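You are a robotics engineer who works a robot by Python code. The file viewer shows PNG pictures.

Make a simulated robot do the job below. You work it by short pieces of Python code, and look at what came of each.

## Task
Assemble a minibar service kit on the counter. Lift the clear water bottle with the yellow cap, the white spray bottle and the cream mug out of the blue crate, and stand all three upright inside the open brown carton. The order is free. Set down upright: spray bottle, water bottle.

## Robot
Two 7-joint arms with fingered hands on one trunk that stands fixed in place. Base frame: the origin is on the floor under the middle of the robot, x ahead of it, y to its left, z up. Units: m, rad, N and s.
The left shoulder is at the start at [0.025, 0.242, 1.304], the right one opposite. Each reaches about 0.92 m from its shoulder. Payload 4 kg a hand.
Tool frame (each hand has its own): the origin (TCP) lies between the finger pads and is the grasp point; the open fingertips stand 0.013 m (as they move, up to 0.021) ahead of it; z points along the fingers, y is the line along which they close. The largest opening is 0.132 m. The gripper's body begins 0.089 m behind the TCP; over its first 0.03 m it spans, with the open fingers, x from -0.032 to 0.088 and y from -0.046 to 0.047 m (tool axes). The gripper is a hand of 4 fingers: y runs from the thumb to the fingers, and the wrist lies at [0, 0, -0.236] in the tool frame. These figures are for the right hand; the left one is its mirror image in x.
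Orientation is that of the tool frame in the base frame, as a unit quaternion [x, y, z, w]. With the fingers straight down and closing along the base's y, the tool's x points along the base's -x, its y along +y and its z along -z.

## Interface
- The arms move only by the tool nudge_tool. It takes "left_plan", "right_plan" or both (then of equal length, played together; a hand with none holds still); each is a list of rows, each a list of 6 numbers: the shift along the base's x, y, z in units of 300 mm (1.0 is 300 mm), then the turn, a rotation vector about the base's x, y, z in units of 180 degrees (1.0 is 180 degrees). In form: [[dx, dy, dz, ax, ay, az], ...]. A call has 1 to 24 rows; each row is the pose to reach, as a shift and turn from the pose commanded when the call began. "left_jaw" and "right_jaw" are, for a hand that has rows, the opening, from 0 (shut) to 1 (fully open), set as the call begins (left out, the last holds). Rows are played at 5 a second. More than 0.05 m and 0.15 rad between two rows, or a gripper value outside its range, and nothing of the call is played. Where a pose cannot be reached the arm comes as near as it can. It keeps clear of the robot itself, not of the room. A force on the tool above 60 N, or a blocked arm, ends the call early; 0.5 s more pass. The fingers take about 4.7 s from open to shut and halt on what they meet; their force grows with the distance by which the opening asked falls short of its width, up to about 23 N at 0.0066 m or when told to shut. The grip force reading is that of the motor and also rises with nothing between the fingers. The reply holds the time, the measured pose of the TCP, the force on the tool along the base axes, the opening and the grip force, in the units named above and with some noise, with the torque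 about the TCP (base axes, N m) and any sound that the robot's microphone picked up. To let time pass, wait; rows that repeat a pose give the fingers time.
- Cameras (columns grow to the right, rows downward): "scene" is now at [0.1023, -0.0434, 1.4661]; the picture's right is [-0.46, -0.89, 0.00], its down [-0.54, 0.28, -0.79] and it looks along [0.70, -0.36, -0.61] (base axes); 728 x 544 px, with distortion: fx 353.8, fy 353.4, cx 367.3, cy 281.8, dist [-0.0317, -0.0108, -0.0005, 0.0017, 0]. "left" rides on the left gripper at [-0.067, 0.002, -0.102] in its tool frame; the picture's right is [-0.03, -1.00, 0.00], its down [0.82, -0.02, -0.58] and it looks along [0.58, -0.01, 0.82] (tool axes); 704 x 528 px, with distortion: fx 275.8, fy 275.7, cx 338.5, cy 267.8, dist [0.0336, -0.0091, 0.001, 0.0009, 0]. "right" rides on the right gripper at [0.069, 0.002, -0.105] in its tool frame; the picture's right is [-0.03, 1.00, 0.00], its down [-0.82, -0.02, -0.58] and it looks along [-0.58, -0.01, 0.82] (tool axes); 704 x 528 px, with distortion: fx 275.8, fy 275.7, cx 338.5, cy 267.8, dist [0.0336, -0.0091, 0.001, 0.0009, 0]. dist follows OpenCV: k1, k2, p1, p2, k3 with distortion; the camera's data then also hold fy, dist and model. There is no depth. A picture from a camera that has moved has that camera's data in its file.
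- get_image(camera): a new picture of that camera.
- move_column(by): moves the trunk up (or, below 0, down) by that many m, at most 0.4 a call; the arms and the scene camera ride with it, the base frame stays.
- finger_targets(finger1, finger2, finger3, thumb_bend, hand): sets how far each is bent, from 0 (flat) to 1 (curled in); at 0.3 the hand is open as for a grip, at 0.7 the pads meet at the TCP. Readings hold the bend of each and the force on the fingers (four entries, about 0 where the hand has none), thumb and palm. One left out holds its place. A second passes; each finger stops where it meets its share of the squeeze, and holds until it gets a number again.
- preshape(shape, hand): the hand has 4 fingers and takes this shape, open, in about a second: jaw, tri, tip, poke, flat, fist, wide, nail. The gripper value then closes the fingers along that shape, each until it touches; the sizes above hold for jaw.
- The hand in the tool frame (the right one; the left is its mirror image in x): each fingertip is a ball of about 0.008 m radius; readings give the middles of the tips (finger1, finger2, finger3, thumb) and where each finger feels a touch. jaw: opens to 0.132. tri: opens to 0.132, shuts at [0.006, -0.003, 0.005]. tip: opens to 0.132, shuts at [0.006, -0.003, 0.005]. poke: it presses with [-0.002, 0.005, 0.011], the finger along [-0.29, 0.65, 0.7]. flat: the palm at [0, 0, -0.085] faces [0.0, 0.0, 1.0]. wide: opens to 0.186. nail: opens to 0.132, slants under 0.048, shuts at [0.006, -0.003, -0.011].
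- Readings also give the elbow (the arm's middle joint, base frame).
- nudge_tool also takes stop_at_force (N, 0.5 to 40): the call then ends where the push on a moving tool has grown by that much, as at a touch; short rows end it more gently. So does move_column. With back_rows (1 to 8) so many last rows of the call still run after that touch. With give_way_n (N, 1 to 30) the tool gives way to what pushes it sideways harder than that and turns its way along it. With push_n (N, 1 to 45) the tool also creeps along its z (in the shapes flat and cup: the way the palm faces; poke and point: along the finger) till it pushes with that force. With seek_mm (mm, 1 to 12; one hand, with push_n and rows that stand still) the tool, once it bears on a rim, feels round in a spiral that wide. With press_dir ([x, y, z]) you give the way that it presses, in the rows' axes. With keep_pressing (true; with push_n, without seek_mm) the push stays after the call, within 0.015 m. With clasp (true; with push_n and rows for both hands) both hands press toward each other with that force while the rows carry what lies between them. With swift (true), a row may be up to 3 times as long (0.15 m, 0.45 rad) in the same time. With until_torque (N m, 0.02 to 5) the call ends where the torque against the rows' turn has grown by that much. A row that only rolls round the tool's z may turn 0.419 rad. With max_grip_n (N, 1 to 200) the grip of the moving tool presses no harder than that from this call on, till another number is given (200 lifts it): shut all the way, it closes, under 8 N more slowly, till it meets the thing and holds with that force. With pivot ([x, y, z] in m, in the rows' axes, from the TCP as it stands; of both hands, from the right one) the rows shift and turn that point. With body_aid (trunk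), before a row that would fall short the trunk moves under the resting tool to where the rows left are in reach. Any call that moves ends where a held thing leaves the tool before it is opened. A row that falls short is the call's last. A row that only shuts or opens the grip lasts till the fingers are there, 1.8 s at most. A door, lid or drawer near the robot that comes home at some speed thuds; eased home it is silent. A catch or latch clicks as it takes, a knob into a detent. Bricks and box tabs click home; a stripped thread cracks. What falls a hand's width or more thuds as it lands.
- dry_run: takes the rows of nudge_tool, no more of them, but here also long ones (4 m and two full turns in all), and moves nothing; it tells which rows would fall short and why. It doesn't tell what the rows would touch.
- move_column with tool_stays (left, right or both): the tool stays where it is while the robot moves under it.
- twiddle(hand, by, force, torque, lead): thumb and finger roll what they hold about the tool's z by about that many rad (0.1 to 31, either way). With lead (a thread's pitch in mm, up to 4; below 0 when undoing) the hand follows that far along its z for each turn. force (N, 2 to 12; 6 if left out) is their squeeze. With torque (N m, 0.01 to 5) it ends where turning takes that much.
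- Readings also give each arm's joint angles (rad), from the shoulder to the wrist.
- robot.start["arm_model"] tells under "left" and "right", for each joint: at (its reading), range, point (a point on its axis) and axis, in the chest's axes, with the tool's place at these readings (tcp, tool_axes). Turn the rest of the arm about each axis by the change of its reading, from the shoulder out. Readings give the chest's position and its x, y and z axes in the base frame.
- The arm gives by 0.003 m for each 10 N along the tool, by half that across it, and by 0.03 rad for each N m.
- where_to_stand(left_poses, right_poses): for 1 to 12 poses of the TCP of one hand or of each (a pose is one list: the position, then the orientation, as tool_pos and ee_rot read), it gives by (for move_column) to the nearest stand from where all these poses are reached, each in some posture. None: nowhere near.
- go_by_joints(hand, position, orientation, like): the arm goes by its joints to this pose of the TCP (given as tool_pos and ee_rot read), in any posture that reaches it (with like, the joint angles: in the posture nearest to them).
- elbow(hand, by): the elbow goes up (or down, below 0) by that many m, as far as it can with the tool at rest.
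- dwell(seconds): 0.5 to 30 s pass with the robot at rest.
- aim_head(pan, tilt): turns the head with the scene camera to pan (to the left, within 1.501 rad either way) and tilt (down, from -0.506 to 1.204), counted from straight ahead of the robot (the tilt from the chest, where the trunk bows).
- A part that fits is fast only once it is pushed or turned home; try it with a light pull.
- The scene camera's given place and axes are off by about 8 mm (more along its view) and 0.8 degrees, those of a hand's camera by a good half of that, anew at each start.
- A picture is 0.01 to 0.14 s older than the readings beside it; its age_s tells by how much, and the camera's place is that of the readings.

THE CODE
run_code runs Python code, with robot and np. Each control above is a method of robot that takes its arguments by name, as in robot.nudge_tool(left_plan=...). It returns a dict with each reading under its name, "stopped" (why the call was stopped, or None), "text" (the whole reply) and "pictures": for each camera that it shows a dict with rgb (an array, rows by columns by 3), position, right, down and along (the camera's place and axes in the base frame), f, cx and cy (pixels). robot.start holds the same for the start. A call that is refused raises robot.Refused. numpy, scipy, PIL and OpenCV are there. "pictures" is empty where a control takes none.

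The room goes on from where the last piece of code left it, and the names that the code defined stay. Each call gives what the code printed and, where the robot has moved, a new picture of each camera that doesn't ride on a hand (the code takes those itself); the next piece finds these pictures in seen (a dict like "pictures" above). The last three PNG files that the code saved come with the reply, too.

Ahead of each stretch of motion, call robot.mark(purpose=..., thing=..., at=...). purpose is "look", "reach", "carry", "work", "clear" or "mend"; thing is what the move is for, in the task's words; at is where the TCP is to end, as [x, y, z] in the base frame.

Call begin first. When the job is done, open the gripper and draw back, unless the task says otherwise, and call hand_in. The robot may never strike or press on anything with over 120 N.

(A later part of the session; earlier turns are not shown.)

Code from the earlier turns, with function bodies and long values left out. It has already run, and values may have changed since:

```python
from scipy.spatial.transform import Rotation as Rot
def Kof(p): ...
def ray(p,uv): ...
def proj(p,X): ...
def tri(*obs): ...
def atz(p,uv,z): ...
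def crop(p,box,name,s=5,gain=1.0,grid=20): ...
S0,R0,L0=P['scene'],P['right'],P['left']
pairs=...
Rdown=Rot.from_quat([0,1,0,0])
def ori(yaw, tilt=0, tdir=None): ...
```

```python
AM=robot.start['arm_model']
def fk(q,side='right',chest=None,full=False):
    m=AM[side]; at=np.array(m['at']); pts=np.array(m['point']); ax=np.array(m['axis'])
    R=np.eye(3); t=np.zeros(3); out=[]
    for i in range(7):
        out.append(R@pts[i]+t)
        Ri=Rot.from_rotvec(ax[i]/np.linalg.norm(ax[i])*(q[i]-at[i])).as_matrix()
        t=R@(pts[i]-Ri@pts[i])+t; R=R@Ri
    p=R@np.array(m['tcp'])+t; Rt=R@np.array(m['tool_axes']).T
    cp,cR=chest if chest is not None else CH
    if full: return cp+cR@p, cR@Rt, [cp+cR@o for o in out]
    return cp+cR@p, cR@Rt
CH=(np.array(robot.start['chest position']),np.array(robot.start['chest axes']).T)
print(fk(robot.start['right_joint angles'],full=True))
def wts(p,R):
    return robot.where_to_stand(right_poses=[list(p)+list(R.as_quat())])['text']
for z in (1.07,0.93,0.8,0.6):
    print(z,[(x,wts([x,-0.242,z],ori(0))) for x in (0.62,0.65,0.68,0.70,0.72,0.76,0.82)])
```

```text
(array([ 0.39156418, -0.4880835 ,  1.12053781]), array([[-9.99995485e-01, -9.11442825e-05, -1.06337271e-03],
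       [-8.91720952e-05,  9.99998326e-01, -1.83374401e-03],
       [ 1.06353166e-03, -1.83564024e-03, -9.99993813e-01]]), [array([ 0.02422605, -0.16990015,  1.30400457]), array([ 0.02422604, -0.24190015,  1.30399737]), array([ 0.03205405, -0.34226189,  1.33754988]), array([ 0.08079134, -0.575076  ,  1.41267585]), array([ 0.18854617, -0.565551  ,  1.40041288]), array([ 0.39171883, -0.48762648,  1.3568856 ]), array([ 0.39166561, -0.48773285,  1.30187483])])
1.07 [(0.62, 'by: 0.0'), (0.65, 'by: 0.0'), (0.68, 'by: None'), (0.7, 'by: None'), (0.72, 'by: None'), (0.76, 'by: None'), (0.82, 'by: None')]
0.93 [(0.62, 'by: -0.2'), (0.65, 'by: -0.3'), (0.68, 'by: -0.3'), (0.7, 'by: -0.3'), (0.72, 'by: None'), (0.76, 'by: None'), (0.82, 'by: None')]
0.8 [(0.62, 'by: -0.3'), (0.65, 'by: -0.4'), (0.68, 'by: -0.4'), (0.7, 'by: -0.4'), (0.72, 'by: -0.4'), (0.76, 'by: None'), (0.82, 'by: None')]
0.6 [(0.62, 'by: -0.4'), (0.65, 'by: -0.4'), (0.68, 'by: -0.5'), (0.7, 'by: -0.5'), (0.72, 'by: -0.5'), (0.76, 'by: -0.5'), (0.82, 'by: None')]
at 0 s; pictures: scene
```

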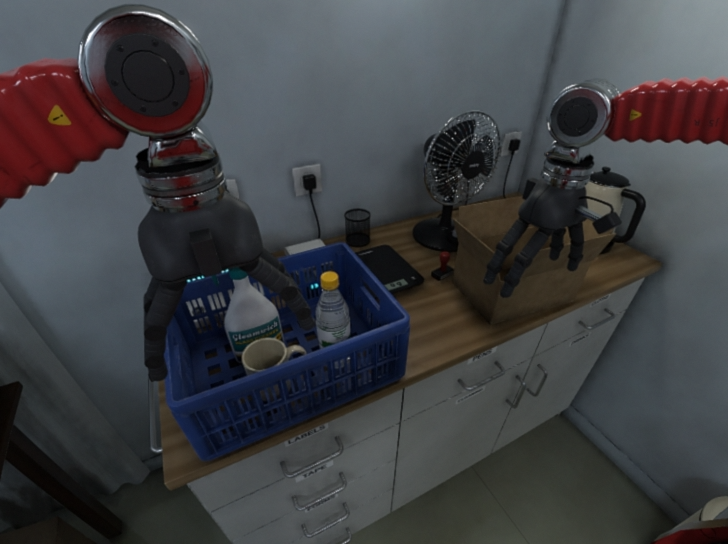

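```python
cur={'right':(np.array(robot.start['right_tool_pos']),Rot.from_quat(robot.start['right_ee_rot'])),'left':(np.array(robot.start['left_tool_pos']),Rot.from_quat(robot.start['left_ee_rot']))}
def row(p,R,side='right'):
    p0,R0_=cur[side]
    return list((np.array(p)-p0)/0.3)+list((R*R0_.inv()).as_rotvec()/np.pi)
for p in ([0.58,-0.66,0.94],[0.58,-0.66,1.05],[0.5885,-0.734,1.03],[0.55,-0.79,1.03]):
    for t in (10,20,30,40):
        R=ori(-40,t)
        w=np.array(p)-0.236*R.apply([0,0,1])
        r=robot.dry_run(right_plan=[row(p,R)])
        print(p,t,round(np.linalg.norm(w-[0.025,-0.242,1.304]),3),round(np.linalg.norm((w-[0.025,-0.242,1.304])[:2]),3),r['text'])
```

```text
[0.58, -0.66, 0.94] 10 0.667 0.654 right hand would fall short: row 1 (row 1: joint 1 at its end (1 is at the shoulder); short by 0.049 m and 0.122 rad; another posture of the arm reaches the last pose; with body_aid the robot looks for a place from which the rows are in reach)
right fingertips at the last pose, as now bent (base frame): [[0.614, -0.593, 0.933], [0.641, -0.616, 0.939], [0.546, -0.729, 0.939], [0.519, -0.706, 0.933]]
[0.58, -0.66, 0.94] 20 0.63 0.614 right hand would fall short: row 1 (row 1: joint 1 at its end (1 is at the shoulder); short by 0.02 m and 0.052 rad; another posture of the arm reaches the last pose; with body_aid the robot looks for a place from which the rows are in reach)
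right fingertips at the last pose, as now bent (base frame): [[0.615, -0.594, 0.93], [0.641, -0.616, 0.942], [0.546, -0.729, 0.942], [0.52, -0.707, 0.93]]
[0.58, -0.66, 0.94] 30 0.599 0.577 every row is in reach
right fingertips at the last pose, as now bent (base frame): [[0.617, -0.595, 0.927], [0.641, -0.615, 0.945], [0.545, -0.729, 0.945], [0.522, -0.709, 0.927]]
[0.58, -0.66, 0.94] 40 0.573 0.543 right hand would fall short: row 1 (row 1: joint 1, 7 at its end (1 is at the shoulder); short by 0.023 m and 0.07 rad; another posture of the arm reaches the last pose; with body_aid the robot looks for a place from which the rows are in reach)
right fingertips at the last pose, as now bent (base frame): [[0.619, -0.597, 0.925], [0.64, -0.615, 0.948], [0.545, -0.728, 0.948], [0.523, -0.71, 0.925]]
[0.58, -0.66, 1.05] 10 0.654 0.654 every row is in reach
right fingertips at the last pose, as now bent (base frame): [[0.614, -0.593, 1.043], [0.641, -0.616, 1.049], [0.546, -0.729, 1.049], [0.519, -0.706, 1.043]]
[0.58, -0.66, 1.05] 20 0.615 0.614 every row is in reach
right fingertips at the last pose, as now bent (base frame): [[0.615, -0.594, 1.04], [0.641, -0.616, 1.052], [0.546, -0.729, 1.052], [0.52, -0.707, 1.04]]
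[0.58, -0.66, 1.05] 30 0.579 0.577 every row is in reach
right fingertips at the last pose, as now bent (base frame): [[0.617, -0.595, 1.037], [0.641, -0.615, 1.055], [0.545, -0.729, 1.055], [0.522, -0.709, 1.037]]
[0.58, -0.66, 1.05] 40 0.548 0.543 every row is in reach
right fingertips at the last pose, as now bent (base frame): [[0.619, -0.597, 1.035], [0.64, -0.615, 1.058], [0.545, -0.728, 1.058], [0.523, -0.71, 1.035]]
[0.5885, -0.734, 1.03] 10 0.708 0.707 right hand would fall short: row 1 (row 1: joint 1 at its end (1 is at the shoulder); short by 0.054 m and 0.122 rad; no clear posture reaches the last pose from here; it does with the tool turned by [-0.332, -0.401, 0.0] rad about the base axes; with body_aid the robot looks for a place from which the rows are in reach)
right fingertips at the last pose, as now bent (base frame): [[0.622, -0.667, 1.023], [0.649, -0.69, 1.029], [0.554, -0.803, 1.029], [0.527, -0.78, 1.023]]
[0.5885, -0.734, 1.03] 20 0.669 0.667 right hand would fall short: row 1 (row 1: joint 1 at its end (1 is at the shoulder); short by 0.018 m and 0.035 rad; another posture of the arm reaches the last pose; with body_aid the robot looks for a place from which the rows are in reach)
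right fingertips at the last pose, as now bent (base frame): [[0.624, -0.668, 1.02], [0.649, -0.69, 1.032], [0.554, -0.803, 1.032], [0.528, -0.781, 1.02]]
[0.5885, -0.734, 1.03] 30 0.634 0.63 every row is in reach
right fingertips at the last pose, as now bent (base frame): [[0.625, -0.669, 1.017], [0.649, -0.689, 1.035], [0.554, -0.803, 1.035], [0.53, -0.783, 1.017]]
[0.5885, -0.734, 1.03] 40 0.604 0.596 every row is in reach
right fingertips at the last pose, as now bent (base frame): [[0.627, -0.671, 1.015], [0.648, -0.689, 1.038], [0.553, -0.802, 1.038], [0.532, -0.784, 1.015]]
[0.55, -0.79, 1.03] 10 0.719 0.718 right hand would fall short: row 1 (row 1: joint 1 at its end (1 is at the shoulder); short by 0.064 m and 0.122 rad; no clear posture reaches the last pose from here; it does with the tool turned by [-0.332, -0.401, 0.0] rad about the base axes; with body_aid the robot looks for a place from which the rows are in reach)
right fingertips at the last pose, as now bent (base frame): [[0.584, -0.723, 1.023], [0.611, -0.746, 1.029], [0.516, -0.859, 1.029], [0.489, -0.836, 1.023]]
[0.55, -0.79, 1.03] 20 0.681 0.679 right hand would fall short: row 1 (row 1: joint 1 at its end (1 is at the shoulder); short by 0.028 m and 0.052 rad; another posture of the arm reaches the last pose; with body_aid the robot looks for a place from which the rows are in reach)
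right fingertips at the last pose, as now bent (base frame): [[0.585, -0.724, 1.02], [0.611, -0.746, 1.032], [0.516, -0.859, 1.032], [0.49, -0.837, 1.02]]
[0.55, -0.79, 1.03] 30 0.645 0.642 every row is in reach
right fingertips at the last pose, as now bent (base frame): [[0.587, -0.725, 1.017], [0.611, -0.745, 1.035], [0.515, -0.859, 1.035], [0.492, -0.839, 1.017]]
[0.55, -0.79, 1.03] 40 0.615 0.608 every row is in reach
right fingertips at the last pose, as now bent (base frame): [[0.589, -0.727, 1.015], [0.61, -0.745, 1.038], [0.515, -0.858, 1.038], [0.493, -0.84, 1.015]]
at 0 s; pictures: scene
```

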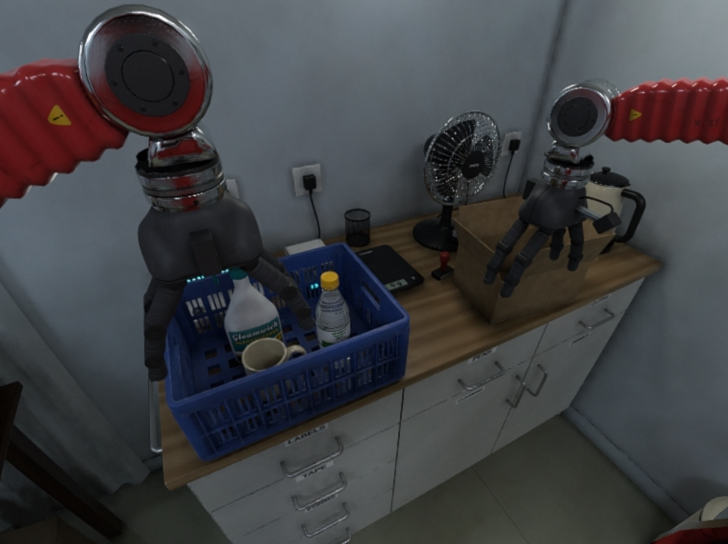

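```python
from scipy.spatial.transform import Slerp
from scipy.ndimage import gaussian_filter1d
last=robot.start
def upd(r):
    global last,CH
    last=r
    for s in ('left','right'):
        cur[s]=(np.array(r[s+'_tool_pos']),Rot.from_quat(r[s+'_ee_rot']))
    CH=(np.array(r['chest position']),np.array(r['chest axes']).T)
    return r
def show(r=None,s='right'):
    r=r or last
    print('t',r['time_s'],'stopped',r['stopped'])
    for k in ('tool_pos','ee_rot','contact_force','moment','finger_gap','gripper_force','finger forces','joint angles','elbow'): print('  ',k,r[s+'_'+k])
    print('   chest',r['chest position'])
    known=('left_','right_','time_s','trunk travel','chest ','head pan')
    for l in r['text'].split('\n'):
        if not l.startswith(known) or 'touch' in l: print('  !',l)
def path(wps,side='right',step=0.04,astep=0.12,blend=0.03,n=None,start=None,ease=2.0):
    W=[start or cur[side]]+[(np.array(p,float),R) for p,R in wps]
    L=[max(np.linalg.norm(b[0]-a[0])/step,(b[1]*a[1].inv()).magnitude()/astep,1e-6) for a,b in zip(W,W[1:])]
    s=np.r_[0,np.cumsum(L)]; N=1000; u=np.linspace(0,s[-1],N)
    Pp=np.stack([np.interp(u,s,[w[0][i] for w in W]) for i in range(3)],1)
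    Q=Slerp(s,Rot.concatenate([w[1] for w in W]))(u).as_quat()
    for i in range(1,N):
        if Q[i]@Q[i-1]<0: Q[i]*=-1
    X=np.c_[Pp,Q]
    if blend and len(W)>2:
        sg=min(blend/step/s[-1]*N,N/5)
        Xp=np.r_[2*X[0]-X[:0:-1],X,2*X[-1]-X[-2::-1]]
        X=gaussian_filter1d(Xp,sg,axis=0)[N-1:2*N-1]
    Rs=Rot.from_quat(X[:,3:])
    d=np.maximum(np.linalg.norm(np.diff(X[:,:3],axis=0),axis=1)/step,(Rs[1:]*Rs[:-1].inv()).magnitude()/astep)
    c=np.r_[0,np.cumsum(d)]
    n=n or max(2,int(np.ceil(c[-1]+ease)))
    k=np.arange(n)+0.5; v=np.minimum(1,np.minimum(k,n-k)/ease); tt=np.cumsum(v)/v.sum()*c[-1]
    idx=np.clip(np.searchsorted(c,tt),0,N-1); idx[-1]=N-1
    return [(X[i,:3],Rs[int(i)]) for i in idx]
def rows(pp,side='right'): return [[float(x) for x in row(p,R,side)] for p,R in pp]
def pics(*cams):
    o=[]
    for c in cams:
        r=robot.get_image(camera=c); o.append(r['pictures'][c])
    return o if len(o)>1 else o[0]
def full(p,name,s=2,gain=1.4): crop(p,(0,0,p['rgb'].shape[1],p['rgb'].shape[0]),name,s,gain,grid=50)
pl=path([([0.36,0.30,1.19],cur['left'][1])],'left',n=11)
pr=path([([0.45,-0.29,1.24],ori(50))],n=11)
print(robot.dry_run(left_plan=rows(pl,'left'),right_plan=rows(pr))['text'])
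```

```text
every row is in reach
left fingertips at the last pose, as now bent (base frame): [[0.376, 0.374, 1.187], [0.34, 0.374, 1.187], [0.34, 0.226, 1.187], [0.376, 0.226, 1.187]]
right fingertips at the last pose, as now bent (base frame): [[0.381, -0.257, 1.236], [0.404, -0.229, 1.236], [0.517, -0.324, 1.236], [0.494, -0.352, 1.236]]
at 0 s; pictures: scene
```

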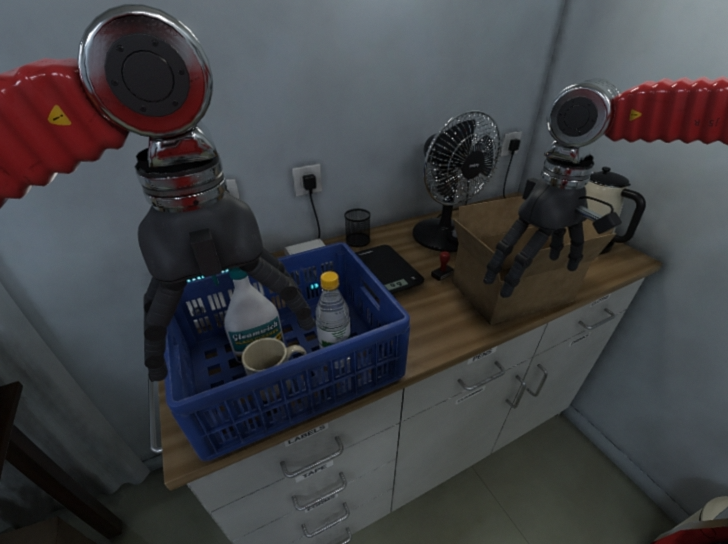

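```python
robot.mark(purpose='reach',thing='cream mug in the blue crate (left hand makes room)',at=[0.45,-0.29,1.24])
upd(robot.nudge_tool(left_plan=rows(pl,'left'),right_plan=rows(pr))); show(); show(s='left')
S1,R1=pics('scene','right')
full(S1,'a.png'); full(R1,'b.png')
```

```text
t 3.4 stopped None
   tool_pos [0.4491, -0.2924, 1.2409]
   ee_rot [-0.419, 0.908, 0.001, -0.002]
   contact_force [0.0, 0.2, 0.3]
   moment [0.03, 0.0, 0.04]
   finger_gap 0.1318
   gripper_force 0.0
   finger forces [0.0, 0.1, 0.1, 0.0, 0.0, 0.1]
   joint angles [-0.51, 2.375, 0.665, 1.84, -0.922, 1.382, 1.379]
   elbow [0.179, -0.4763, 1.5244]
   chest [0.005, 0.0005, 1.3031]
  ! left joints allow a turn about the tool's z of: [2.443, -3.491]
  ! right joints allow a turn about the tool's z of: [1.745, -4.538]
t 3.4 stopped None
   tool_pos [0.3579, 0.3008, 1.1934]
   ee_rot [0.0, 1.0, 0.001, -0.001]
   contact_force [-0.3, -0.8, 0.4]
   moment [-0.04, -0.01, 0.03]
   finger_gap 0.1319
   gripper_force 0.1
   finger forces [0.0, 0.0, 0.1, 0.0, 0.0, 0.0]
   joint angles [1.733, 1.189, -1.318, 2.211, -1.288, 1.845, -0.501]
   elbow [0.1827, 0.5589, 1.3338]
   chest [0.005, 0.0005, 1.3031]
  ! left joints allow a turn about the tool's z of: [2.443, -3.491]
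  ! right joints allow a turn about the tool's z of: [1.745, -4.538]
at 3 s; pictures: scene, a.png, b.png
```

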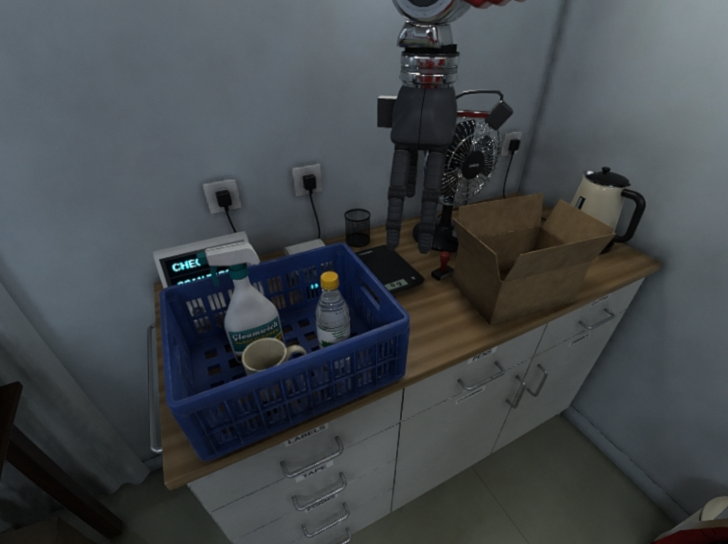

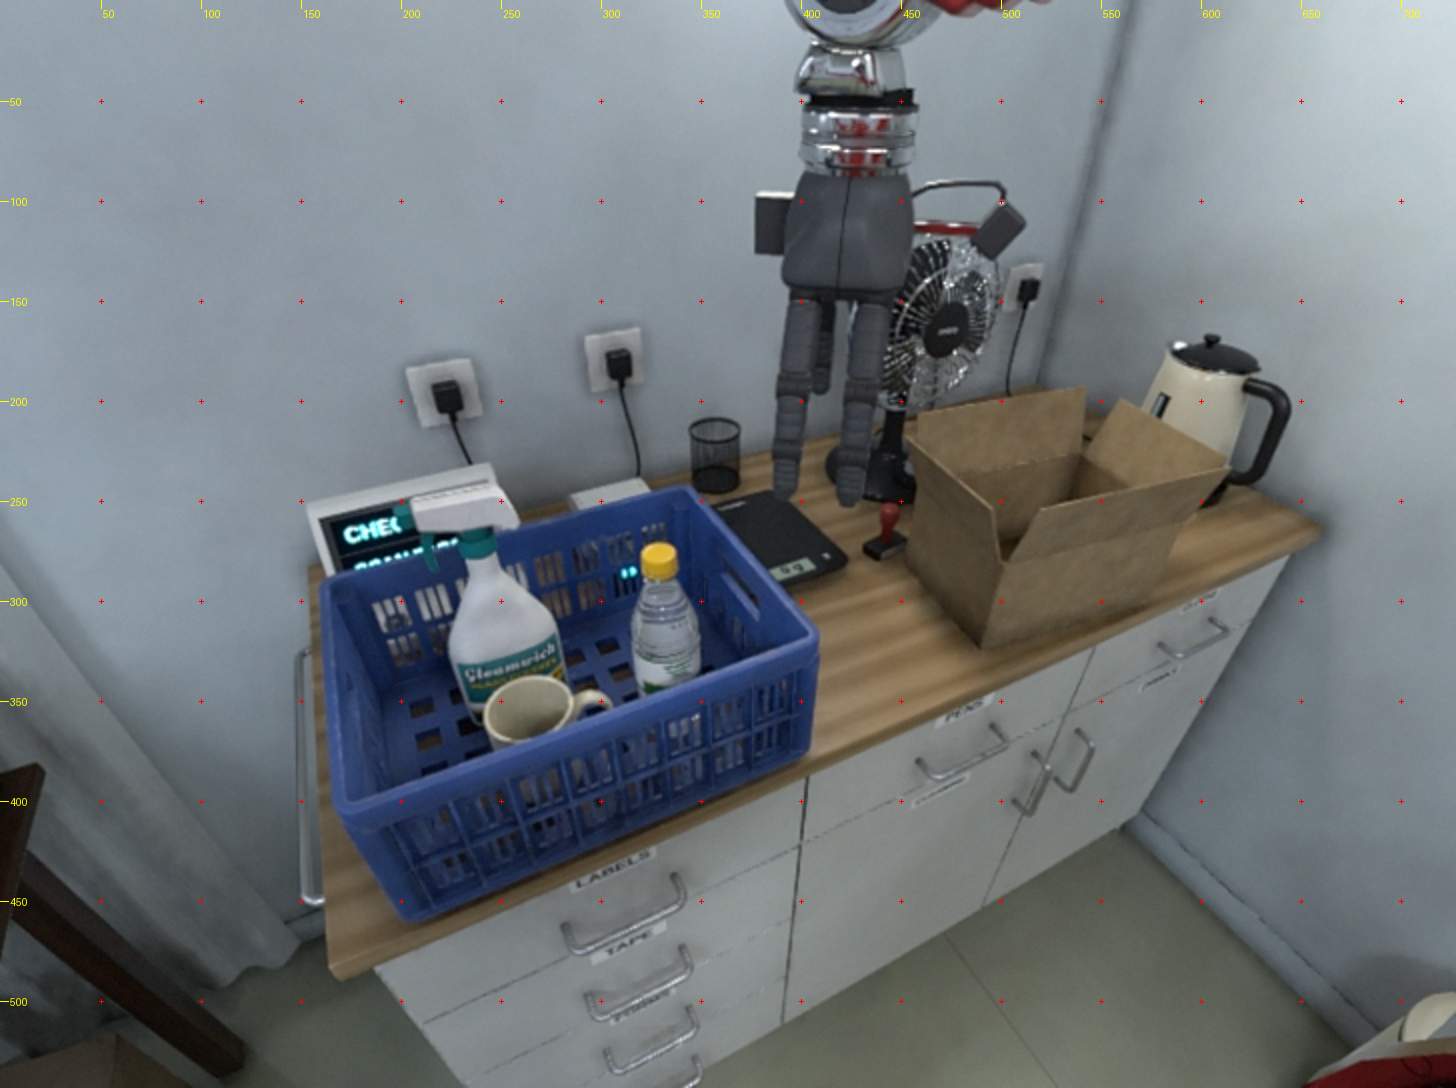

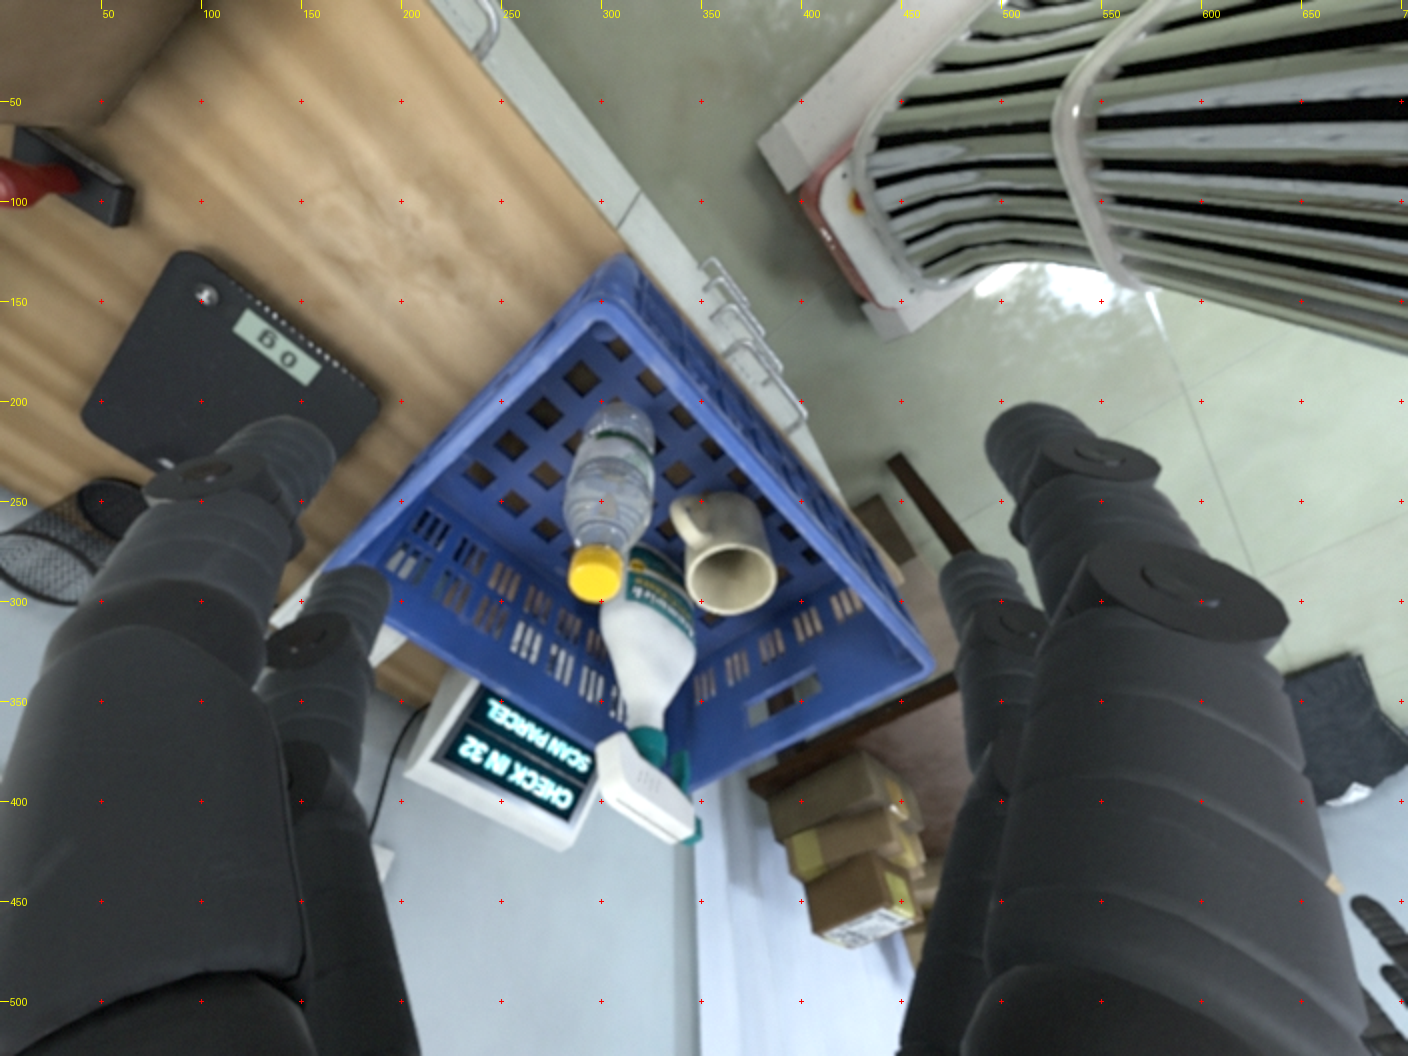

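```python
def avgpic(cam,n=4):
    ps=[pics(cam) for _ in range(n)]
    p=dict(ps[-1]); p['rgb']=np.mean([q['rgb'] for q in ps],0).round().astype(np.uint8)
    for k in ('position','right','down','along'): p[k]=np.mean([q[k] for q in ps],0)
    return p
crop(S1,(185,230,365,390),'a.png',8,1.5,10)
crop(R1,(260,190,410,430),'b.png',6,1.2,10)
crop(S1,(440,180,630,335),'c.png',8,1.7,10)
```

```text
at 3 s; pictures: a.png, b.png, c.png
```

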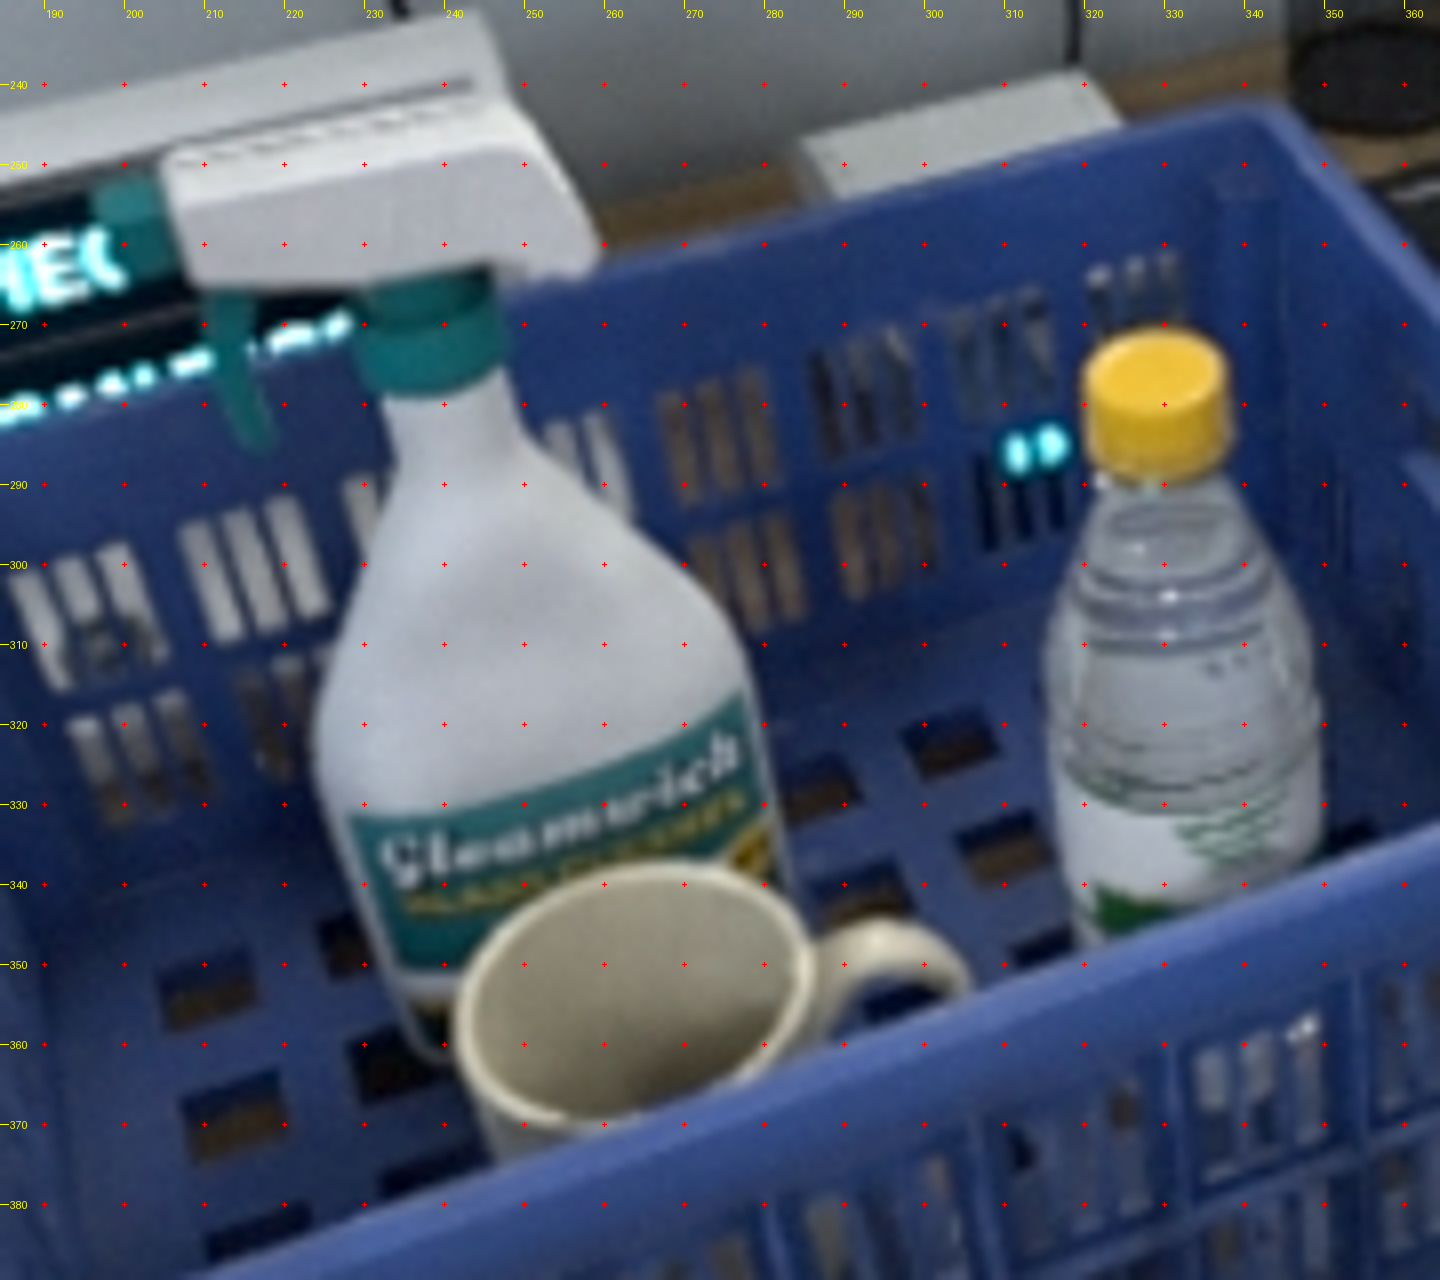

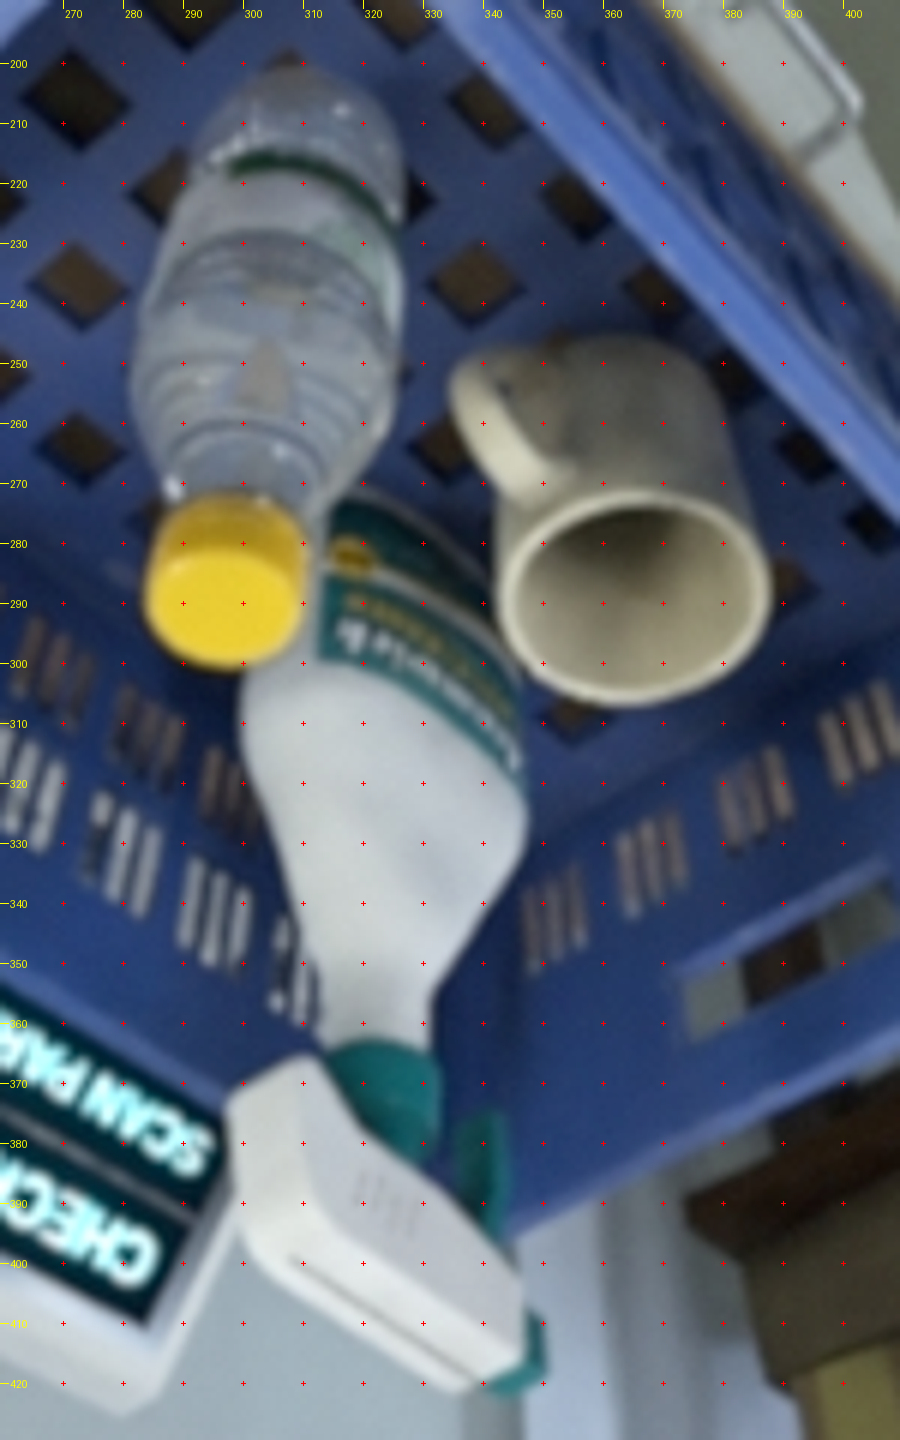

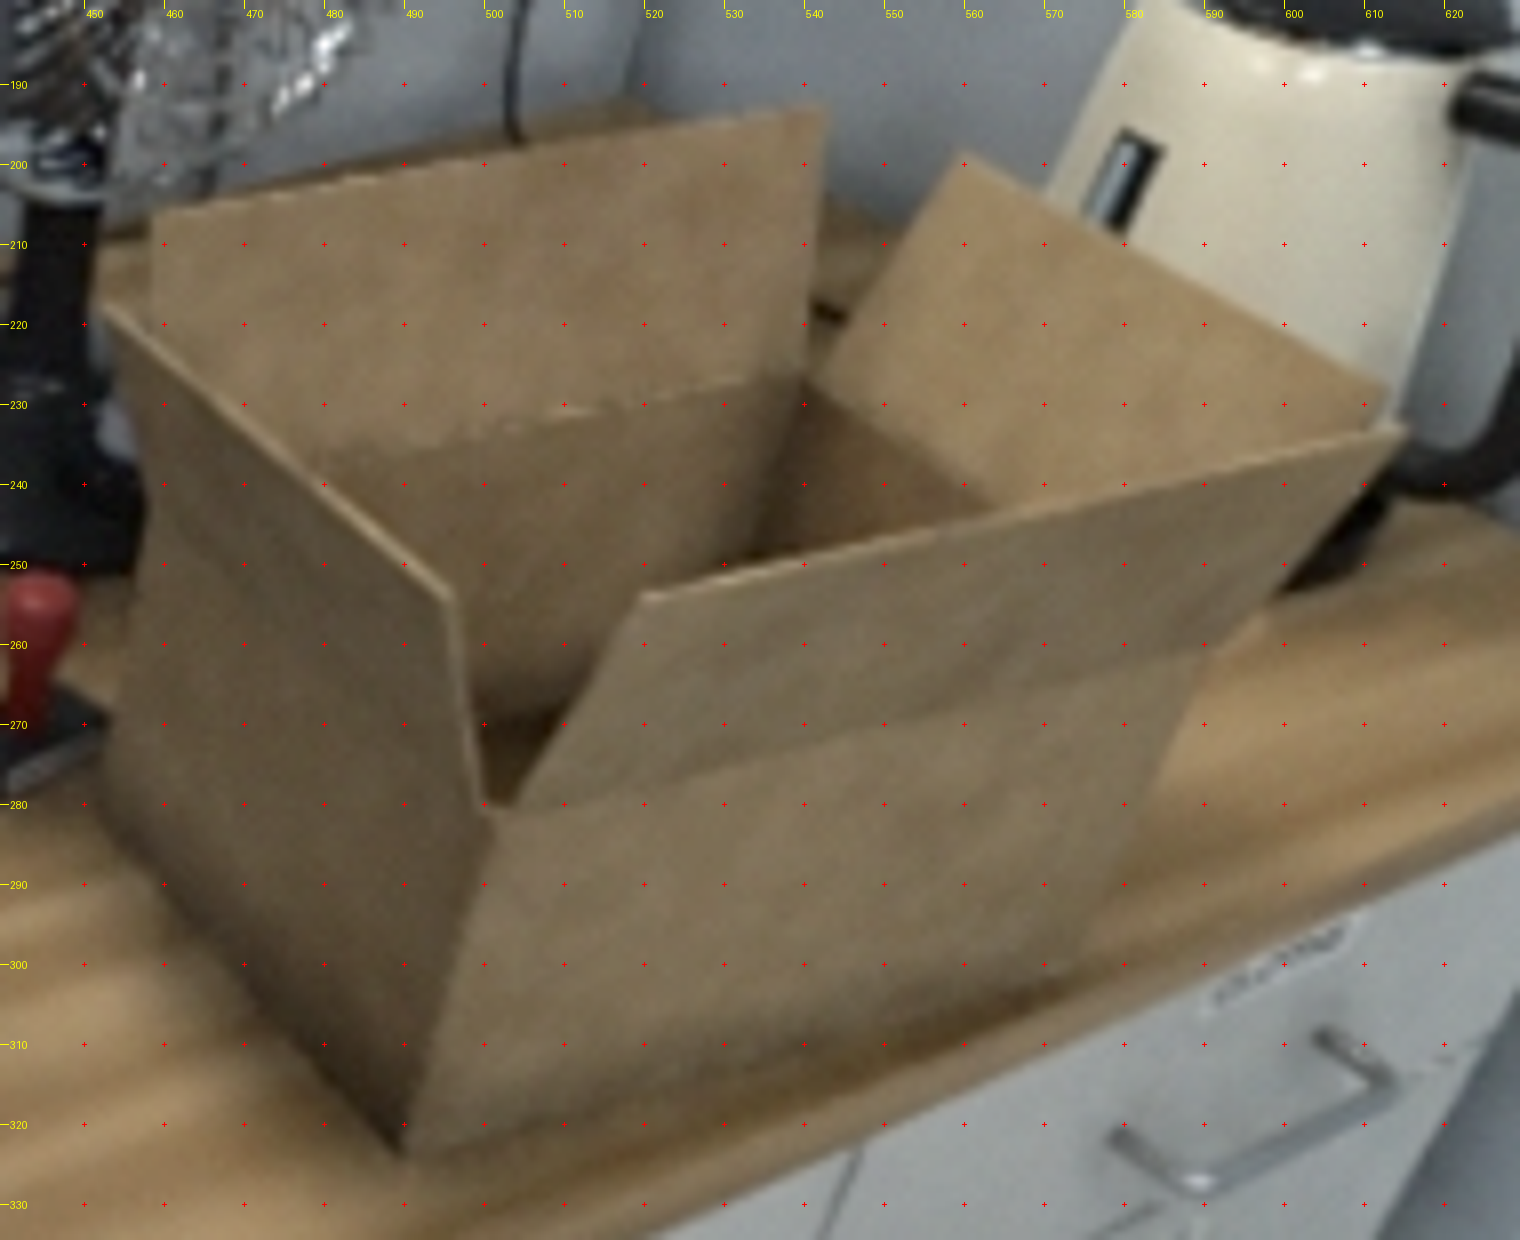

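```python
from scipy.optimize import least_squares
def tips(r,s): return np.array(r[s+'_tool_pos'])+Rot.from_quat(r[s+'_ee_rot']).apply(r[s+'_fingertips'])
r0=robot.start; r1=last
def corr(p,x):
    M=np.stack([p['right'],p['down'],p['along']],1); M2=M@Rot.from_rotvec(x[3:]).as_matrix()
    q=dict(p); q['position']=np.array(p['position'])+M@x[:3]; q['right'],q['down'],q['along']=M2.T; return q
cams={'S':S1,'R0':R0,'R1':R1}
OB={'btn':{'S':(412.5,277.5),'R0':(329,341),'R1':(102.5,146.5)},
'logo':{'S':(365,252),'R0':(357,393)},
'd1':{'R0':(342,335),'R1':(125,153.5),'S':(404,278)},'d2':{'R0':(375,334.5),'R1':(160,182)},'d3':{'R0':(374.5,344),'R1':(152,192)},'d4':{'R0':(342,345),'R1':(115.5,164)},
'cap':{'S':(328.7,276.5),'R1':(296.3,290.8)},
'mug':{'S':(263.7,353.8),'R1':(365,289.5)},
'trig':{'S':(216.5,285),'R1':(340,376)},
'headF':{'S':(205,253),'R1':(346.5,414.5)},
'headR':{'S':(249,247.5),'R1':(311,393)},
'headRb':{'S':(259,263),'R1':(311,365.5)},
'cbFL':{'S':(490,323.5),'R0':(271,231)},
'ctFL':{'S':(501,282),'R0':(250,287)},
'lf far':{'S':(453,218.5),'R0':(271,441)},
'lf near':{'S':(495.5,254),'R0':(267,349.5)},
'bf L':{'S':(458.5,206),'R0':(242,461)},
'ff L':{'S':(519.5,254),'R0':(219.5,333.5)},
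'crFR':{'S':(404,316),'R1':(299,160)},'crFL':{'S':(174,400),'R1':(461,331)},
'hL':{'S':(282,461.5),'R0':(592,176)},'hR':{'S':(336.5,437),'R0':(521,178)},
}
del OB['d1']['S']
t0=tips(r0,'right'); t1=tips(r1,'right'); tl=tips(r0,'left')
print(proj(S1,t0).round(1),proj(S1,t1).round(1),proj(S1,tl).round(1),proj(R0,t0).round(1))
KN=[('S',t0[0],(506,292)),('S',t0[1],(488,279)),('S',t0[3],(571.5,265.5)),('S',t0[2],(553.5,255.5)),('S',t1[0],(423.5,246)),('S',t1[1],(392,243)),('S',tl[1],(157,372)),('S',tl[2],(307,322))]
def ba():
    names=list(OB)
    def C(x): return {k:corr(p,x[:6] if k[0]=='S' else x[6:12]) for k,p in cams.items()}
    def f(x):
        c=C(x); e=[x[:3]/[.006,.006,.01],x[3:6]/.01,x[6:9]/[.003,.003,.005],x[9:12]/.006]
        for i,n in enumerate(names):
            for k,uv in OB[n].items(): e.append((proj(c[k],x[12+3*i:15+3*i])[0]-uv)/0.9)
        for k,X,uv in KN: e.append((proj(c[k],X)[0]-uv)/1.5)
        return np.concatenate(e)
    x0=np.r_[np.zeros(12),np.concatenate([tri(*[(cams[k],uv) for k,uv in OB[n].items()])[0] for n in names])]
    s=least_squares(f,x0,loss='soft_l1',x_scale=0.01)
    print(s.x[:12].round(4),s.cost)
    for i,n in enumerate(names): print(n,x0[12+3*i:15+3*i].round(3),s.x[12+3*i:15+3*i].round(4))
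    return s.x[:6],s.x[6:12],C(s.x)
xs,xr,CC=ba()
```

```text
[[500.4 298.8]
 [484.2 285.9]
 [548.5 261.9]
 [564.6 272.8]] [[421.2 256.8]
 [390.8 253. ]
 [408.3 201.1]
 [431.5 204.1]] [[162.6 356.2]
 [164.5 381.6]
 [307.4 332.4]
 [296.4 312.9]] [[508.6 216.5]
 [484.7 282.7]
 [192.4 288.4]
 [169.1 225.6]]
[ 0.0002  0.0131  0.0125  0.0035 -0.0035 -0.0014  0.0042 -0.0032  0.0082
  0.0039  0.0125  0.0015] 14.956399395922645
btn [ 0.743 -0.514  0.875] [ 0.729  -0.5021  0.8758]
logo [ 0.922 -0.457  0.873] [ 0.9088 -0.4466  0.8714]
d1 [ 0.73  -0.489  0.871] [ 0.7158 -0.477   0.8728]
d2 [ 0.729 -0.428  0.874] [ 0.7143 -0.4183  0.876 ]
d3 [ 0.754 -0.428  0.876] [ 0.7387 -0.4182  0.8775]
d4 [ 0.754 -0.49   0.876] [ 0.7389 -0.4779  0.8772]
cap [ 0.587 -0.214  1.086] [ 0.5789 -0.2096  1.079 ]
mug [ 0.58  -0.071  0.959] [ 0.5691 -0.0701  0.958 ]
trig [ 0.68  -0.029  1.068] [ 0.6674 -0.0283  1.0636]
headF [ 0.67  -0.028  1.139] [ 0.6588 -0.0266  1.131 ]
headR [ 0.671 -0.1    1.133] [ 0.66   -0.0976  1.1268]
headRb [ 0.664 -0.11   1.1  ] [ 0.6535 -0.1076  1.0935]
cbFL [ 0.511 -0.588  0.865] [ 0.5084 -0.5773  0.8602]
ctFL [ 0.513 -0.587  0.99 ] [ 0.5123 -0.5777  0.9823]
lf far [ 0.687 -0.576  1.069] [ 0.6825 -0.566   1.0619]
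lf near [ 0.519 -0.552  1.07 ] [ 0.5181 -0.5443  1.0612]
bf L [ 0.719 -0.615  1.079] [ 0.7128 -0.6045  1.0704]
ff L [ 0.485 -0.58   1.082] [ 0.485  -0.5727  1.0718]
crFR [ 0.486 -0.314  1.03 ] [ 0.4807 -0.307   1.0244]
crFL [0.491 0.071 1.02 ] [0.4809 0.0675 1.0196]
hL [ 0.489 -0.044  0.728] [ 0.4818 -0.044   0.7346]
hR [ 0.487 -0.166  0.729] [ 0.4816 -0.1627  0.7339]
at 3 s; pictures: none, as the robot has not moved
```

```python
TG=[('R0',t0[3],(166.5,228)),('R0',t0[3],(142,208.5)),('R0',t0[2],(194.5,296)),('R0',t0[2],(179,281.5)),('R0',t0[0],(492,221)),('R0',t0[0],(515,201)),('R0',t0[1],(469,291)),('R0',t0[1],(487,276))]
def ba(verbose=True):
    names=list(OB)
    def C(x): return {k:corr(p,x[:6] if k[0]=='S' else x[6:12]) for k,p in cams.items()}
    def f(x):
        c=C(x); e=[x[:3]/[.006,.006,.01],x[3:6]/.01,x[6:9]/[.003,.003,.005],x[9:12]/.006]
        for i,n in enumerate(names):
            for k,uv in OB[n].items(): e.append((proj(c[k],x[12+3*i:15+3*i])[0]-uv)/0.9)
        for k,X,uv in KN: e.append((proj(c[k],X)[0]-uv)/1.5)
        for k,X,uv in TG:
            o,d=ray(c[k],uv); e.append([(np.linalg.norm(np.cross(X-o,d))-0.008)/0.001])
        return np.concatenate(e)
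    x0=np.r_[xs,xr,np.concatenate([tri(*[(cams[k],uv) for k,uv in OB[n].items()])[0] for n in names])]
    s=least_squares(f,x0,loss='soft_l1',x_scale=0.01)
    print(s.x[:12].round(4),s.cost,s.fun[-24:].round(1))
    if verbose:
        for i,n in enumerate(names): print(n,s.x[12+3*i:15+3*i].round(4))
    return s.x[:6],s.x[6:12],C(s.x)
xs,xr,CC=ba()
def carton(x):
    x0,y0,z0,a,Lu,Lv,H,F,af,al,ab,ar=x
    U=np.array([np.sin(a),-np.cos(a),0]);V=np.array([np.cos(a),np.sin(a),0]);Z=np.array([0,0,1.]);O=np.array([x0,y0,z0])
    c={}
    for n,(u,v) in dict(FL=(0,0),FR=(Lu,0),BL=(0,Lv),BR=(Lu,Lv)).items():
        c['b'+n]=O+u*U+v*V; c['t'+n]=c['b'+n]+H*Z
    g=0.004
    for n,ang,out,(k1,k2) in (('f',af,-V,('FL','FR')),('l',al,-U,('FL','BL')),('k',ab,V,('BL','BR')),('r',ar,U,('FR','BR'))):
        d=F*(np.cos(ang)*Z+np.sin(ang)*out); e=c['t'+k2]-c['t'+k1]; e/=np.linalg.norm(e)
        c[n+k1]=c['t'+k1]+d+g*e; c[n+k2]=c['t'+k2]+d-g*e
    return c,O,U,V
CO=[('S','bFL',(490,323.5)),('S','tFL',(501,282)),('S','bBL',(451.5,280)),('S','bFR',(573.5,301)),('S','tFR',(591,261)),('S','tBR',(540,226)),('S','lBL',(453,218.5)),('S','lFL',(495.5,254)),('S','kBL',(458.5,206)),('S','kBR',(543,192.5)),('S','rBR',(560,198)),('S','rFR',(613,228)),('S','fFL',(519.5,254)),('S','fFR',(615.5,233)),
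('R0','bFL',(271,231)),('R0','tFL',(250,287)),('R0','lBL',(271,441)),('R0','lFL',(267,349.5)),('R0','kBL',(242,461)),('R0','fFL',(219.5,333.5)),('R0','tBL',(258,384.5)),('R0','bFR',(80,213)),('R1','bBL',(51,62))]
def fitcarton():
    f=lambda x:np.concatenate([proj(CC[k],carton(x)[0][n])[0]-uv for k,n,uv in CO])
    s=least_squares(f,[.51,-.58,.86,-.14,.26,.19,.125,.09,.3,.3,.3,.3],loss='soft_l1'); print(s.x.round(4),np.abs(s.fun).max(),s.fun.std()); return s.x
xc=fitcarton(); CT,cO,cU,cV=carton(xc)
for k,v in CT.items(): print(k,v.round(3))
```

```text
[ 0.0005  0.0125  0.0121  0.0023 -0.0041 -0.0017  0.0016 -0.0032  0.0099
  0.0044  0.0119  0.001 ] 16.164781231863955 [-0.8 -0.   0.1  0.  -0.8  0.5  0.1 -0.1  0.3 -0.1  0.4 -0.5  0.9  0.2
 -0.3  0.8 -0.6  0.7  0.8  0.2 -0.1 -0.1  0.1 -0.6]
btn [ 0.7348 -0.5051  0.87  ]
logo [ 0.9149 -0.4491  0.8664]
d1 [ 0.7219 -0.4798  0.8665]
d2 [ 0.7202 -0.4204  0.87  ]
d3 [ 0.7448 -0.4203  0.8716]
d4 [ 0.7452 -0.4807  0.8711]
cap [ 0.5821 -0.2104  1.0765]
mug [ 0.5727 -0.0698  0.954 ]
trig [ 0.6716 -0.0277  1.0604]
headF [ 0.6629 -0.026   1.1282]
headR [ 0.6639 -0.0976  1.1242]
headRb [ 0.6574 -0.1077  1.0908]
cbFL [ 0.5111 -0.5811  0.8553]
ctFL [ 0.5152 -0.5815  0.9784]
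lf far [ 0.6869 -0.5696  1.0588]
lf near [ 0.521  -0.5477  1.0582]
bf L [ 0.7174 -0.6084  1.0674]
ff L [ 0.4878 -0.5765  1.0687]
crFR [ 0.4837 -0.3082  1.0212]
crFL [0.4841 0.069  1.0157]
hL [ 0.4839 -0.0435  0.7291]
hR [ 0.4836 -0.1632  0.7285]
[ 0.5114 -0.5793  0.8545 -0.131   0.2581  0.1781  0.1283  0.0841  0.2298
  0.4065  0.3447  0.3727] 5.596369858764319 1.3958790239972922
bFL [ 0.511 -0.579  0.855]
tFL [ 0.511 -0.579  0.983]
bFR [ 0.478 -0.835  0.855]
tFR [ 0.478 -0.835  0.983]
bBL [ 0.688 -0.603  0.855]
tBL [ 0.688 -0.603  0.983]
bBR [ 0.654 -0.858  0.855]
tBR [ 0.654 -0.858  0.983]
fFL [ 0.492 -0.581  1.065]
fFR [ 0.459 -0.829  1.065]
lFL [ 0.52  -0.547  1.06 ]
lBL [ 0.688 -0.569  1.06 ]
kBL [ 0.716 -0.61   1.062]
kBR [ 0.683 -0.858  1.062]
rFR [ 0.478 -0.866  1.061]
rBR [ 0.646 -0.888  1.061]
at 3 s; pictures: none, as the robot has not moved
```

```python
S,R1c=CC['S'],CC['R1']
def axisdist(p,uv,xy):
    o,d=ray(p,uv); t=((np.array(xy)-o[:2])@d[:2])/(d[:2]@d[:2]); X=o+t*d
    return round(float(np.cross(np.r_[d[:2],0]/np.linalg.norm(d[:2]),np.r_[X[:2]-xy,0])[2]),4),round(float(X[2]),4)
wb=np.array([0.582,-0.2104])
print('water',[axisdist(S,u,wb) for u in [(320,277),(338,277),(321,284),(338.5,283),(320,296),(341.5,295),(317,303),(346,303),(315,312),(348.5,312),(316,325),(350,326)]])
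print('water R',[axisdist(R1c,u,wb) for u in [(283.5,291),(309.5,291),(281.5,254),(326,255),(327,220),(291,215)]])
sp=np.array([0.675,-0.071])
print('collar',tri((S,(238.3,272)),(R1c,(322.5,371))),tri((S,(241.5,284)),(R1c,(322,357))))
print('spray',[axisdist(S,u,sp) for u in [(229,273),(247.5,271),(234,286),(249.5,283),(229,303),(264,297),(223.5,322),(277.5,311),(237,360),(283,339)]])
print('spray R',[axisdist(R1c,u,sp) for u in [(312,358),(331.5,357),(300,308),(347.5,326),(333,373)]])
print('head top',[atz(S,u,1.127) for u in [(204.5,249),(205,253),(248,242.5),(249,247.5)]],[atz(R1c,u,1.127) for u in [(346.5,414.5),(336,421.5),(311,393),(301.5,399)]])
print('nozzle',tri((S,(197,256)),(R1c,(350,417))))
mg=np.array([0.5727,-0.0698])
print('mug',[axisdist(S,u,mg) for u in [(241.3,358),(286.3,350)]],[axisdist(R1c,u,mg) for u in [(342.3,290),(388,288),(378,254)]])
print('handle',tri((S,(295,346.5)),(R1c,(343,265))),tri((S,(304,353)),(R1c,(337.5,256))))
print('mug bottom',atz(R1c,(362,245.5),0.86),'water bottom',atz(R1c,(310,200.5),0.86),'spray bottom',atz(R1c,(335,282),0.86),atz(R1c,(318,270),0.86),atz(S,(239,362),0.86))
```

```text
water [(0.0146, 1.0762), (-0.017, 1.073), (0.0141, 1.0604), (-0.0172, 1.0595), (0.0182, 1.0331), (-0.0213, 1.0312), (0.0251, 1.0174), (-0.0289, 1.0114), (0.0308, 0.9961), (-0.0328, 0.9884), (0.032, 0.962), (-0.0345, 0.9507)]
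water R [(-0.0148, 1.0827), (0.0158, 1.0753), (-0.0292, 1.0093), (0.0339, 0.9932), (0.0328, 0.8734), (-0.0325, 0.882)]
collar (array([ 0.6711, -0.0701,  1.0741]), [0.0, 0.0]) (array([ 0.6736, -0.0698,  1.0458]), [0.0009, 0.0009])
spray [(0.0167, 1.0743), (-0.0154, 1.0692), (0.0147, 1.0436), (-0.0136, 1.0417), (0.0321, 1.009), (-0.0336, 1.0015), (0.0524, 0.9695), (-0.0534, 0.9594), (0.0518, 0.856), (-0.0524, 0.8764)]
spray R [(-0.0146, 1.0497), (0.0172, 1.0468), (-0.0456, 0.9391), (0.0462, 0.9818), (0.0198, 1.0764)]
head top [array([ 0.6868, -0.0271,  1.127 ]), array([ 0.673 , -0.0263,  1.127 ]), array([ 0.6736, -0.099 ,  1.127 ]), array([ 0.656, -0.097,  1.127])] [array([ 0.6622, -0.0263,  1.127 ]), array([ 0.6865, -0.0219,  1.127 ]), array([ 0.6615, -0.0999,  1.127 ]), array([ 0.681 , -0.0985,  1.127 ])]
nozzle (array([ 0.6669, -0.0135,  1.1263]), [0.002, 0.002])
mug [(0.0383, 0.9626), (-0.0412, 0.9484)] [(-0.0407, 0.9545), (0.0396, 0.9656), (0.0369, 0.853)]
handle (array([ 0.5732, -0.129 ,  0.9424]), [0.0003, 0.0003]) (array([ 0.5735, -0.1415,  0.9208]), [0.0035, 0.0035])
mug bottom [ 0.5491 -0.0956  0.86  ] water bottom [ 0.5603 -0.2308  0.86  ] spray bottom [ 0.6506 -0.0631  0.86  ] [ 0.6558 -0.1111  0.86  ] [ 0.6614 -0.0221  0.86  ]
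at 3 s; pictures: none, as the robot has not moved
```

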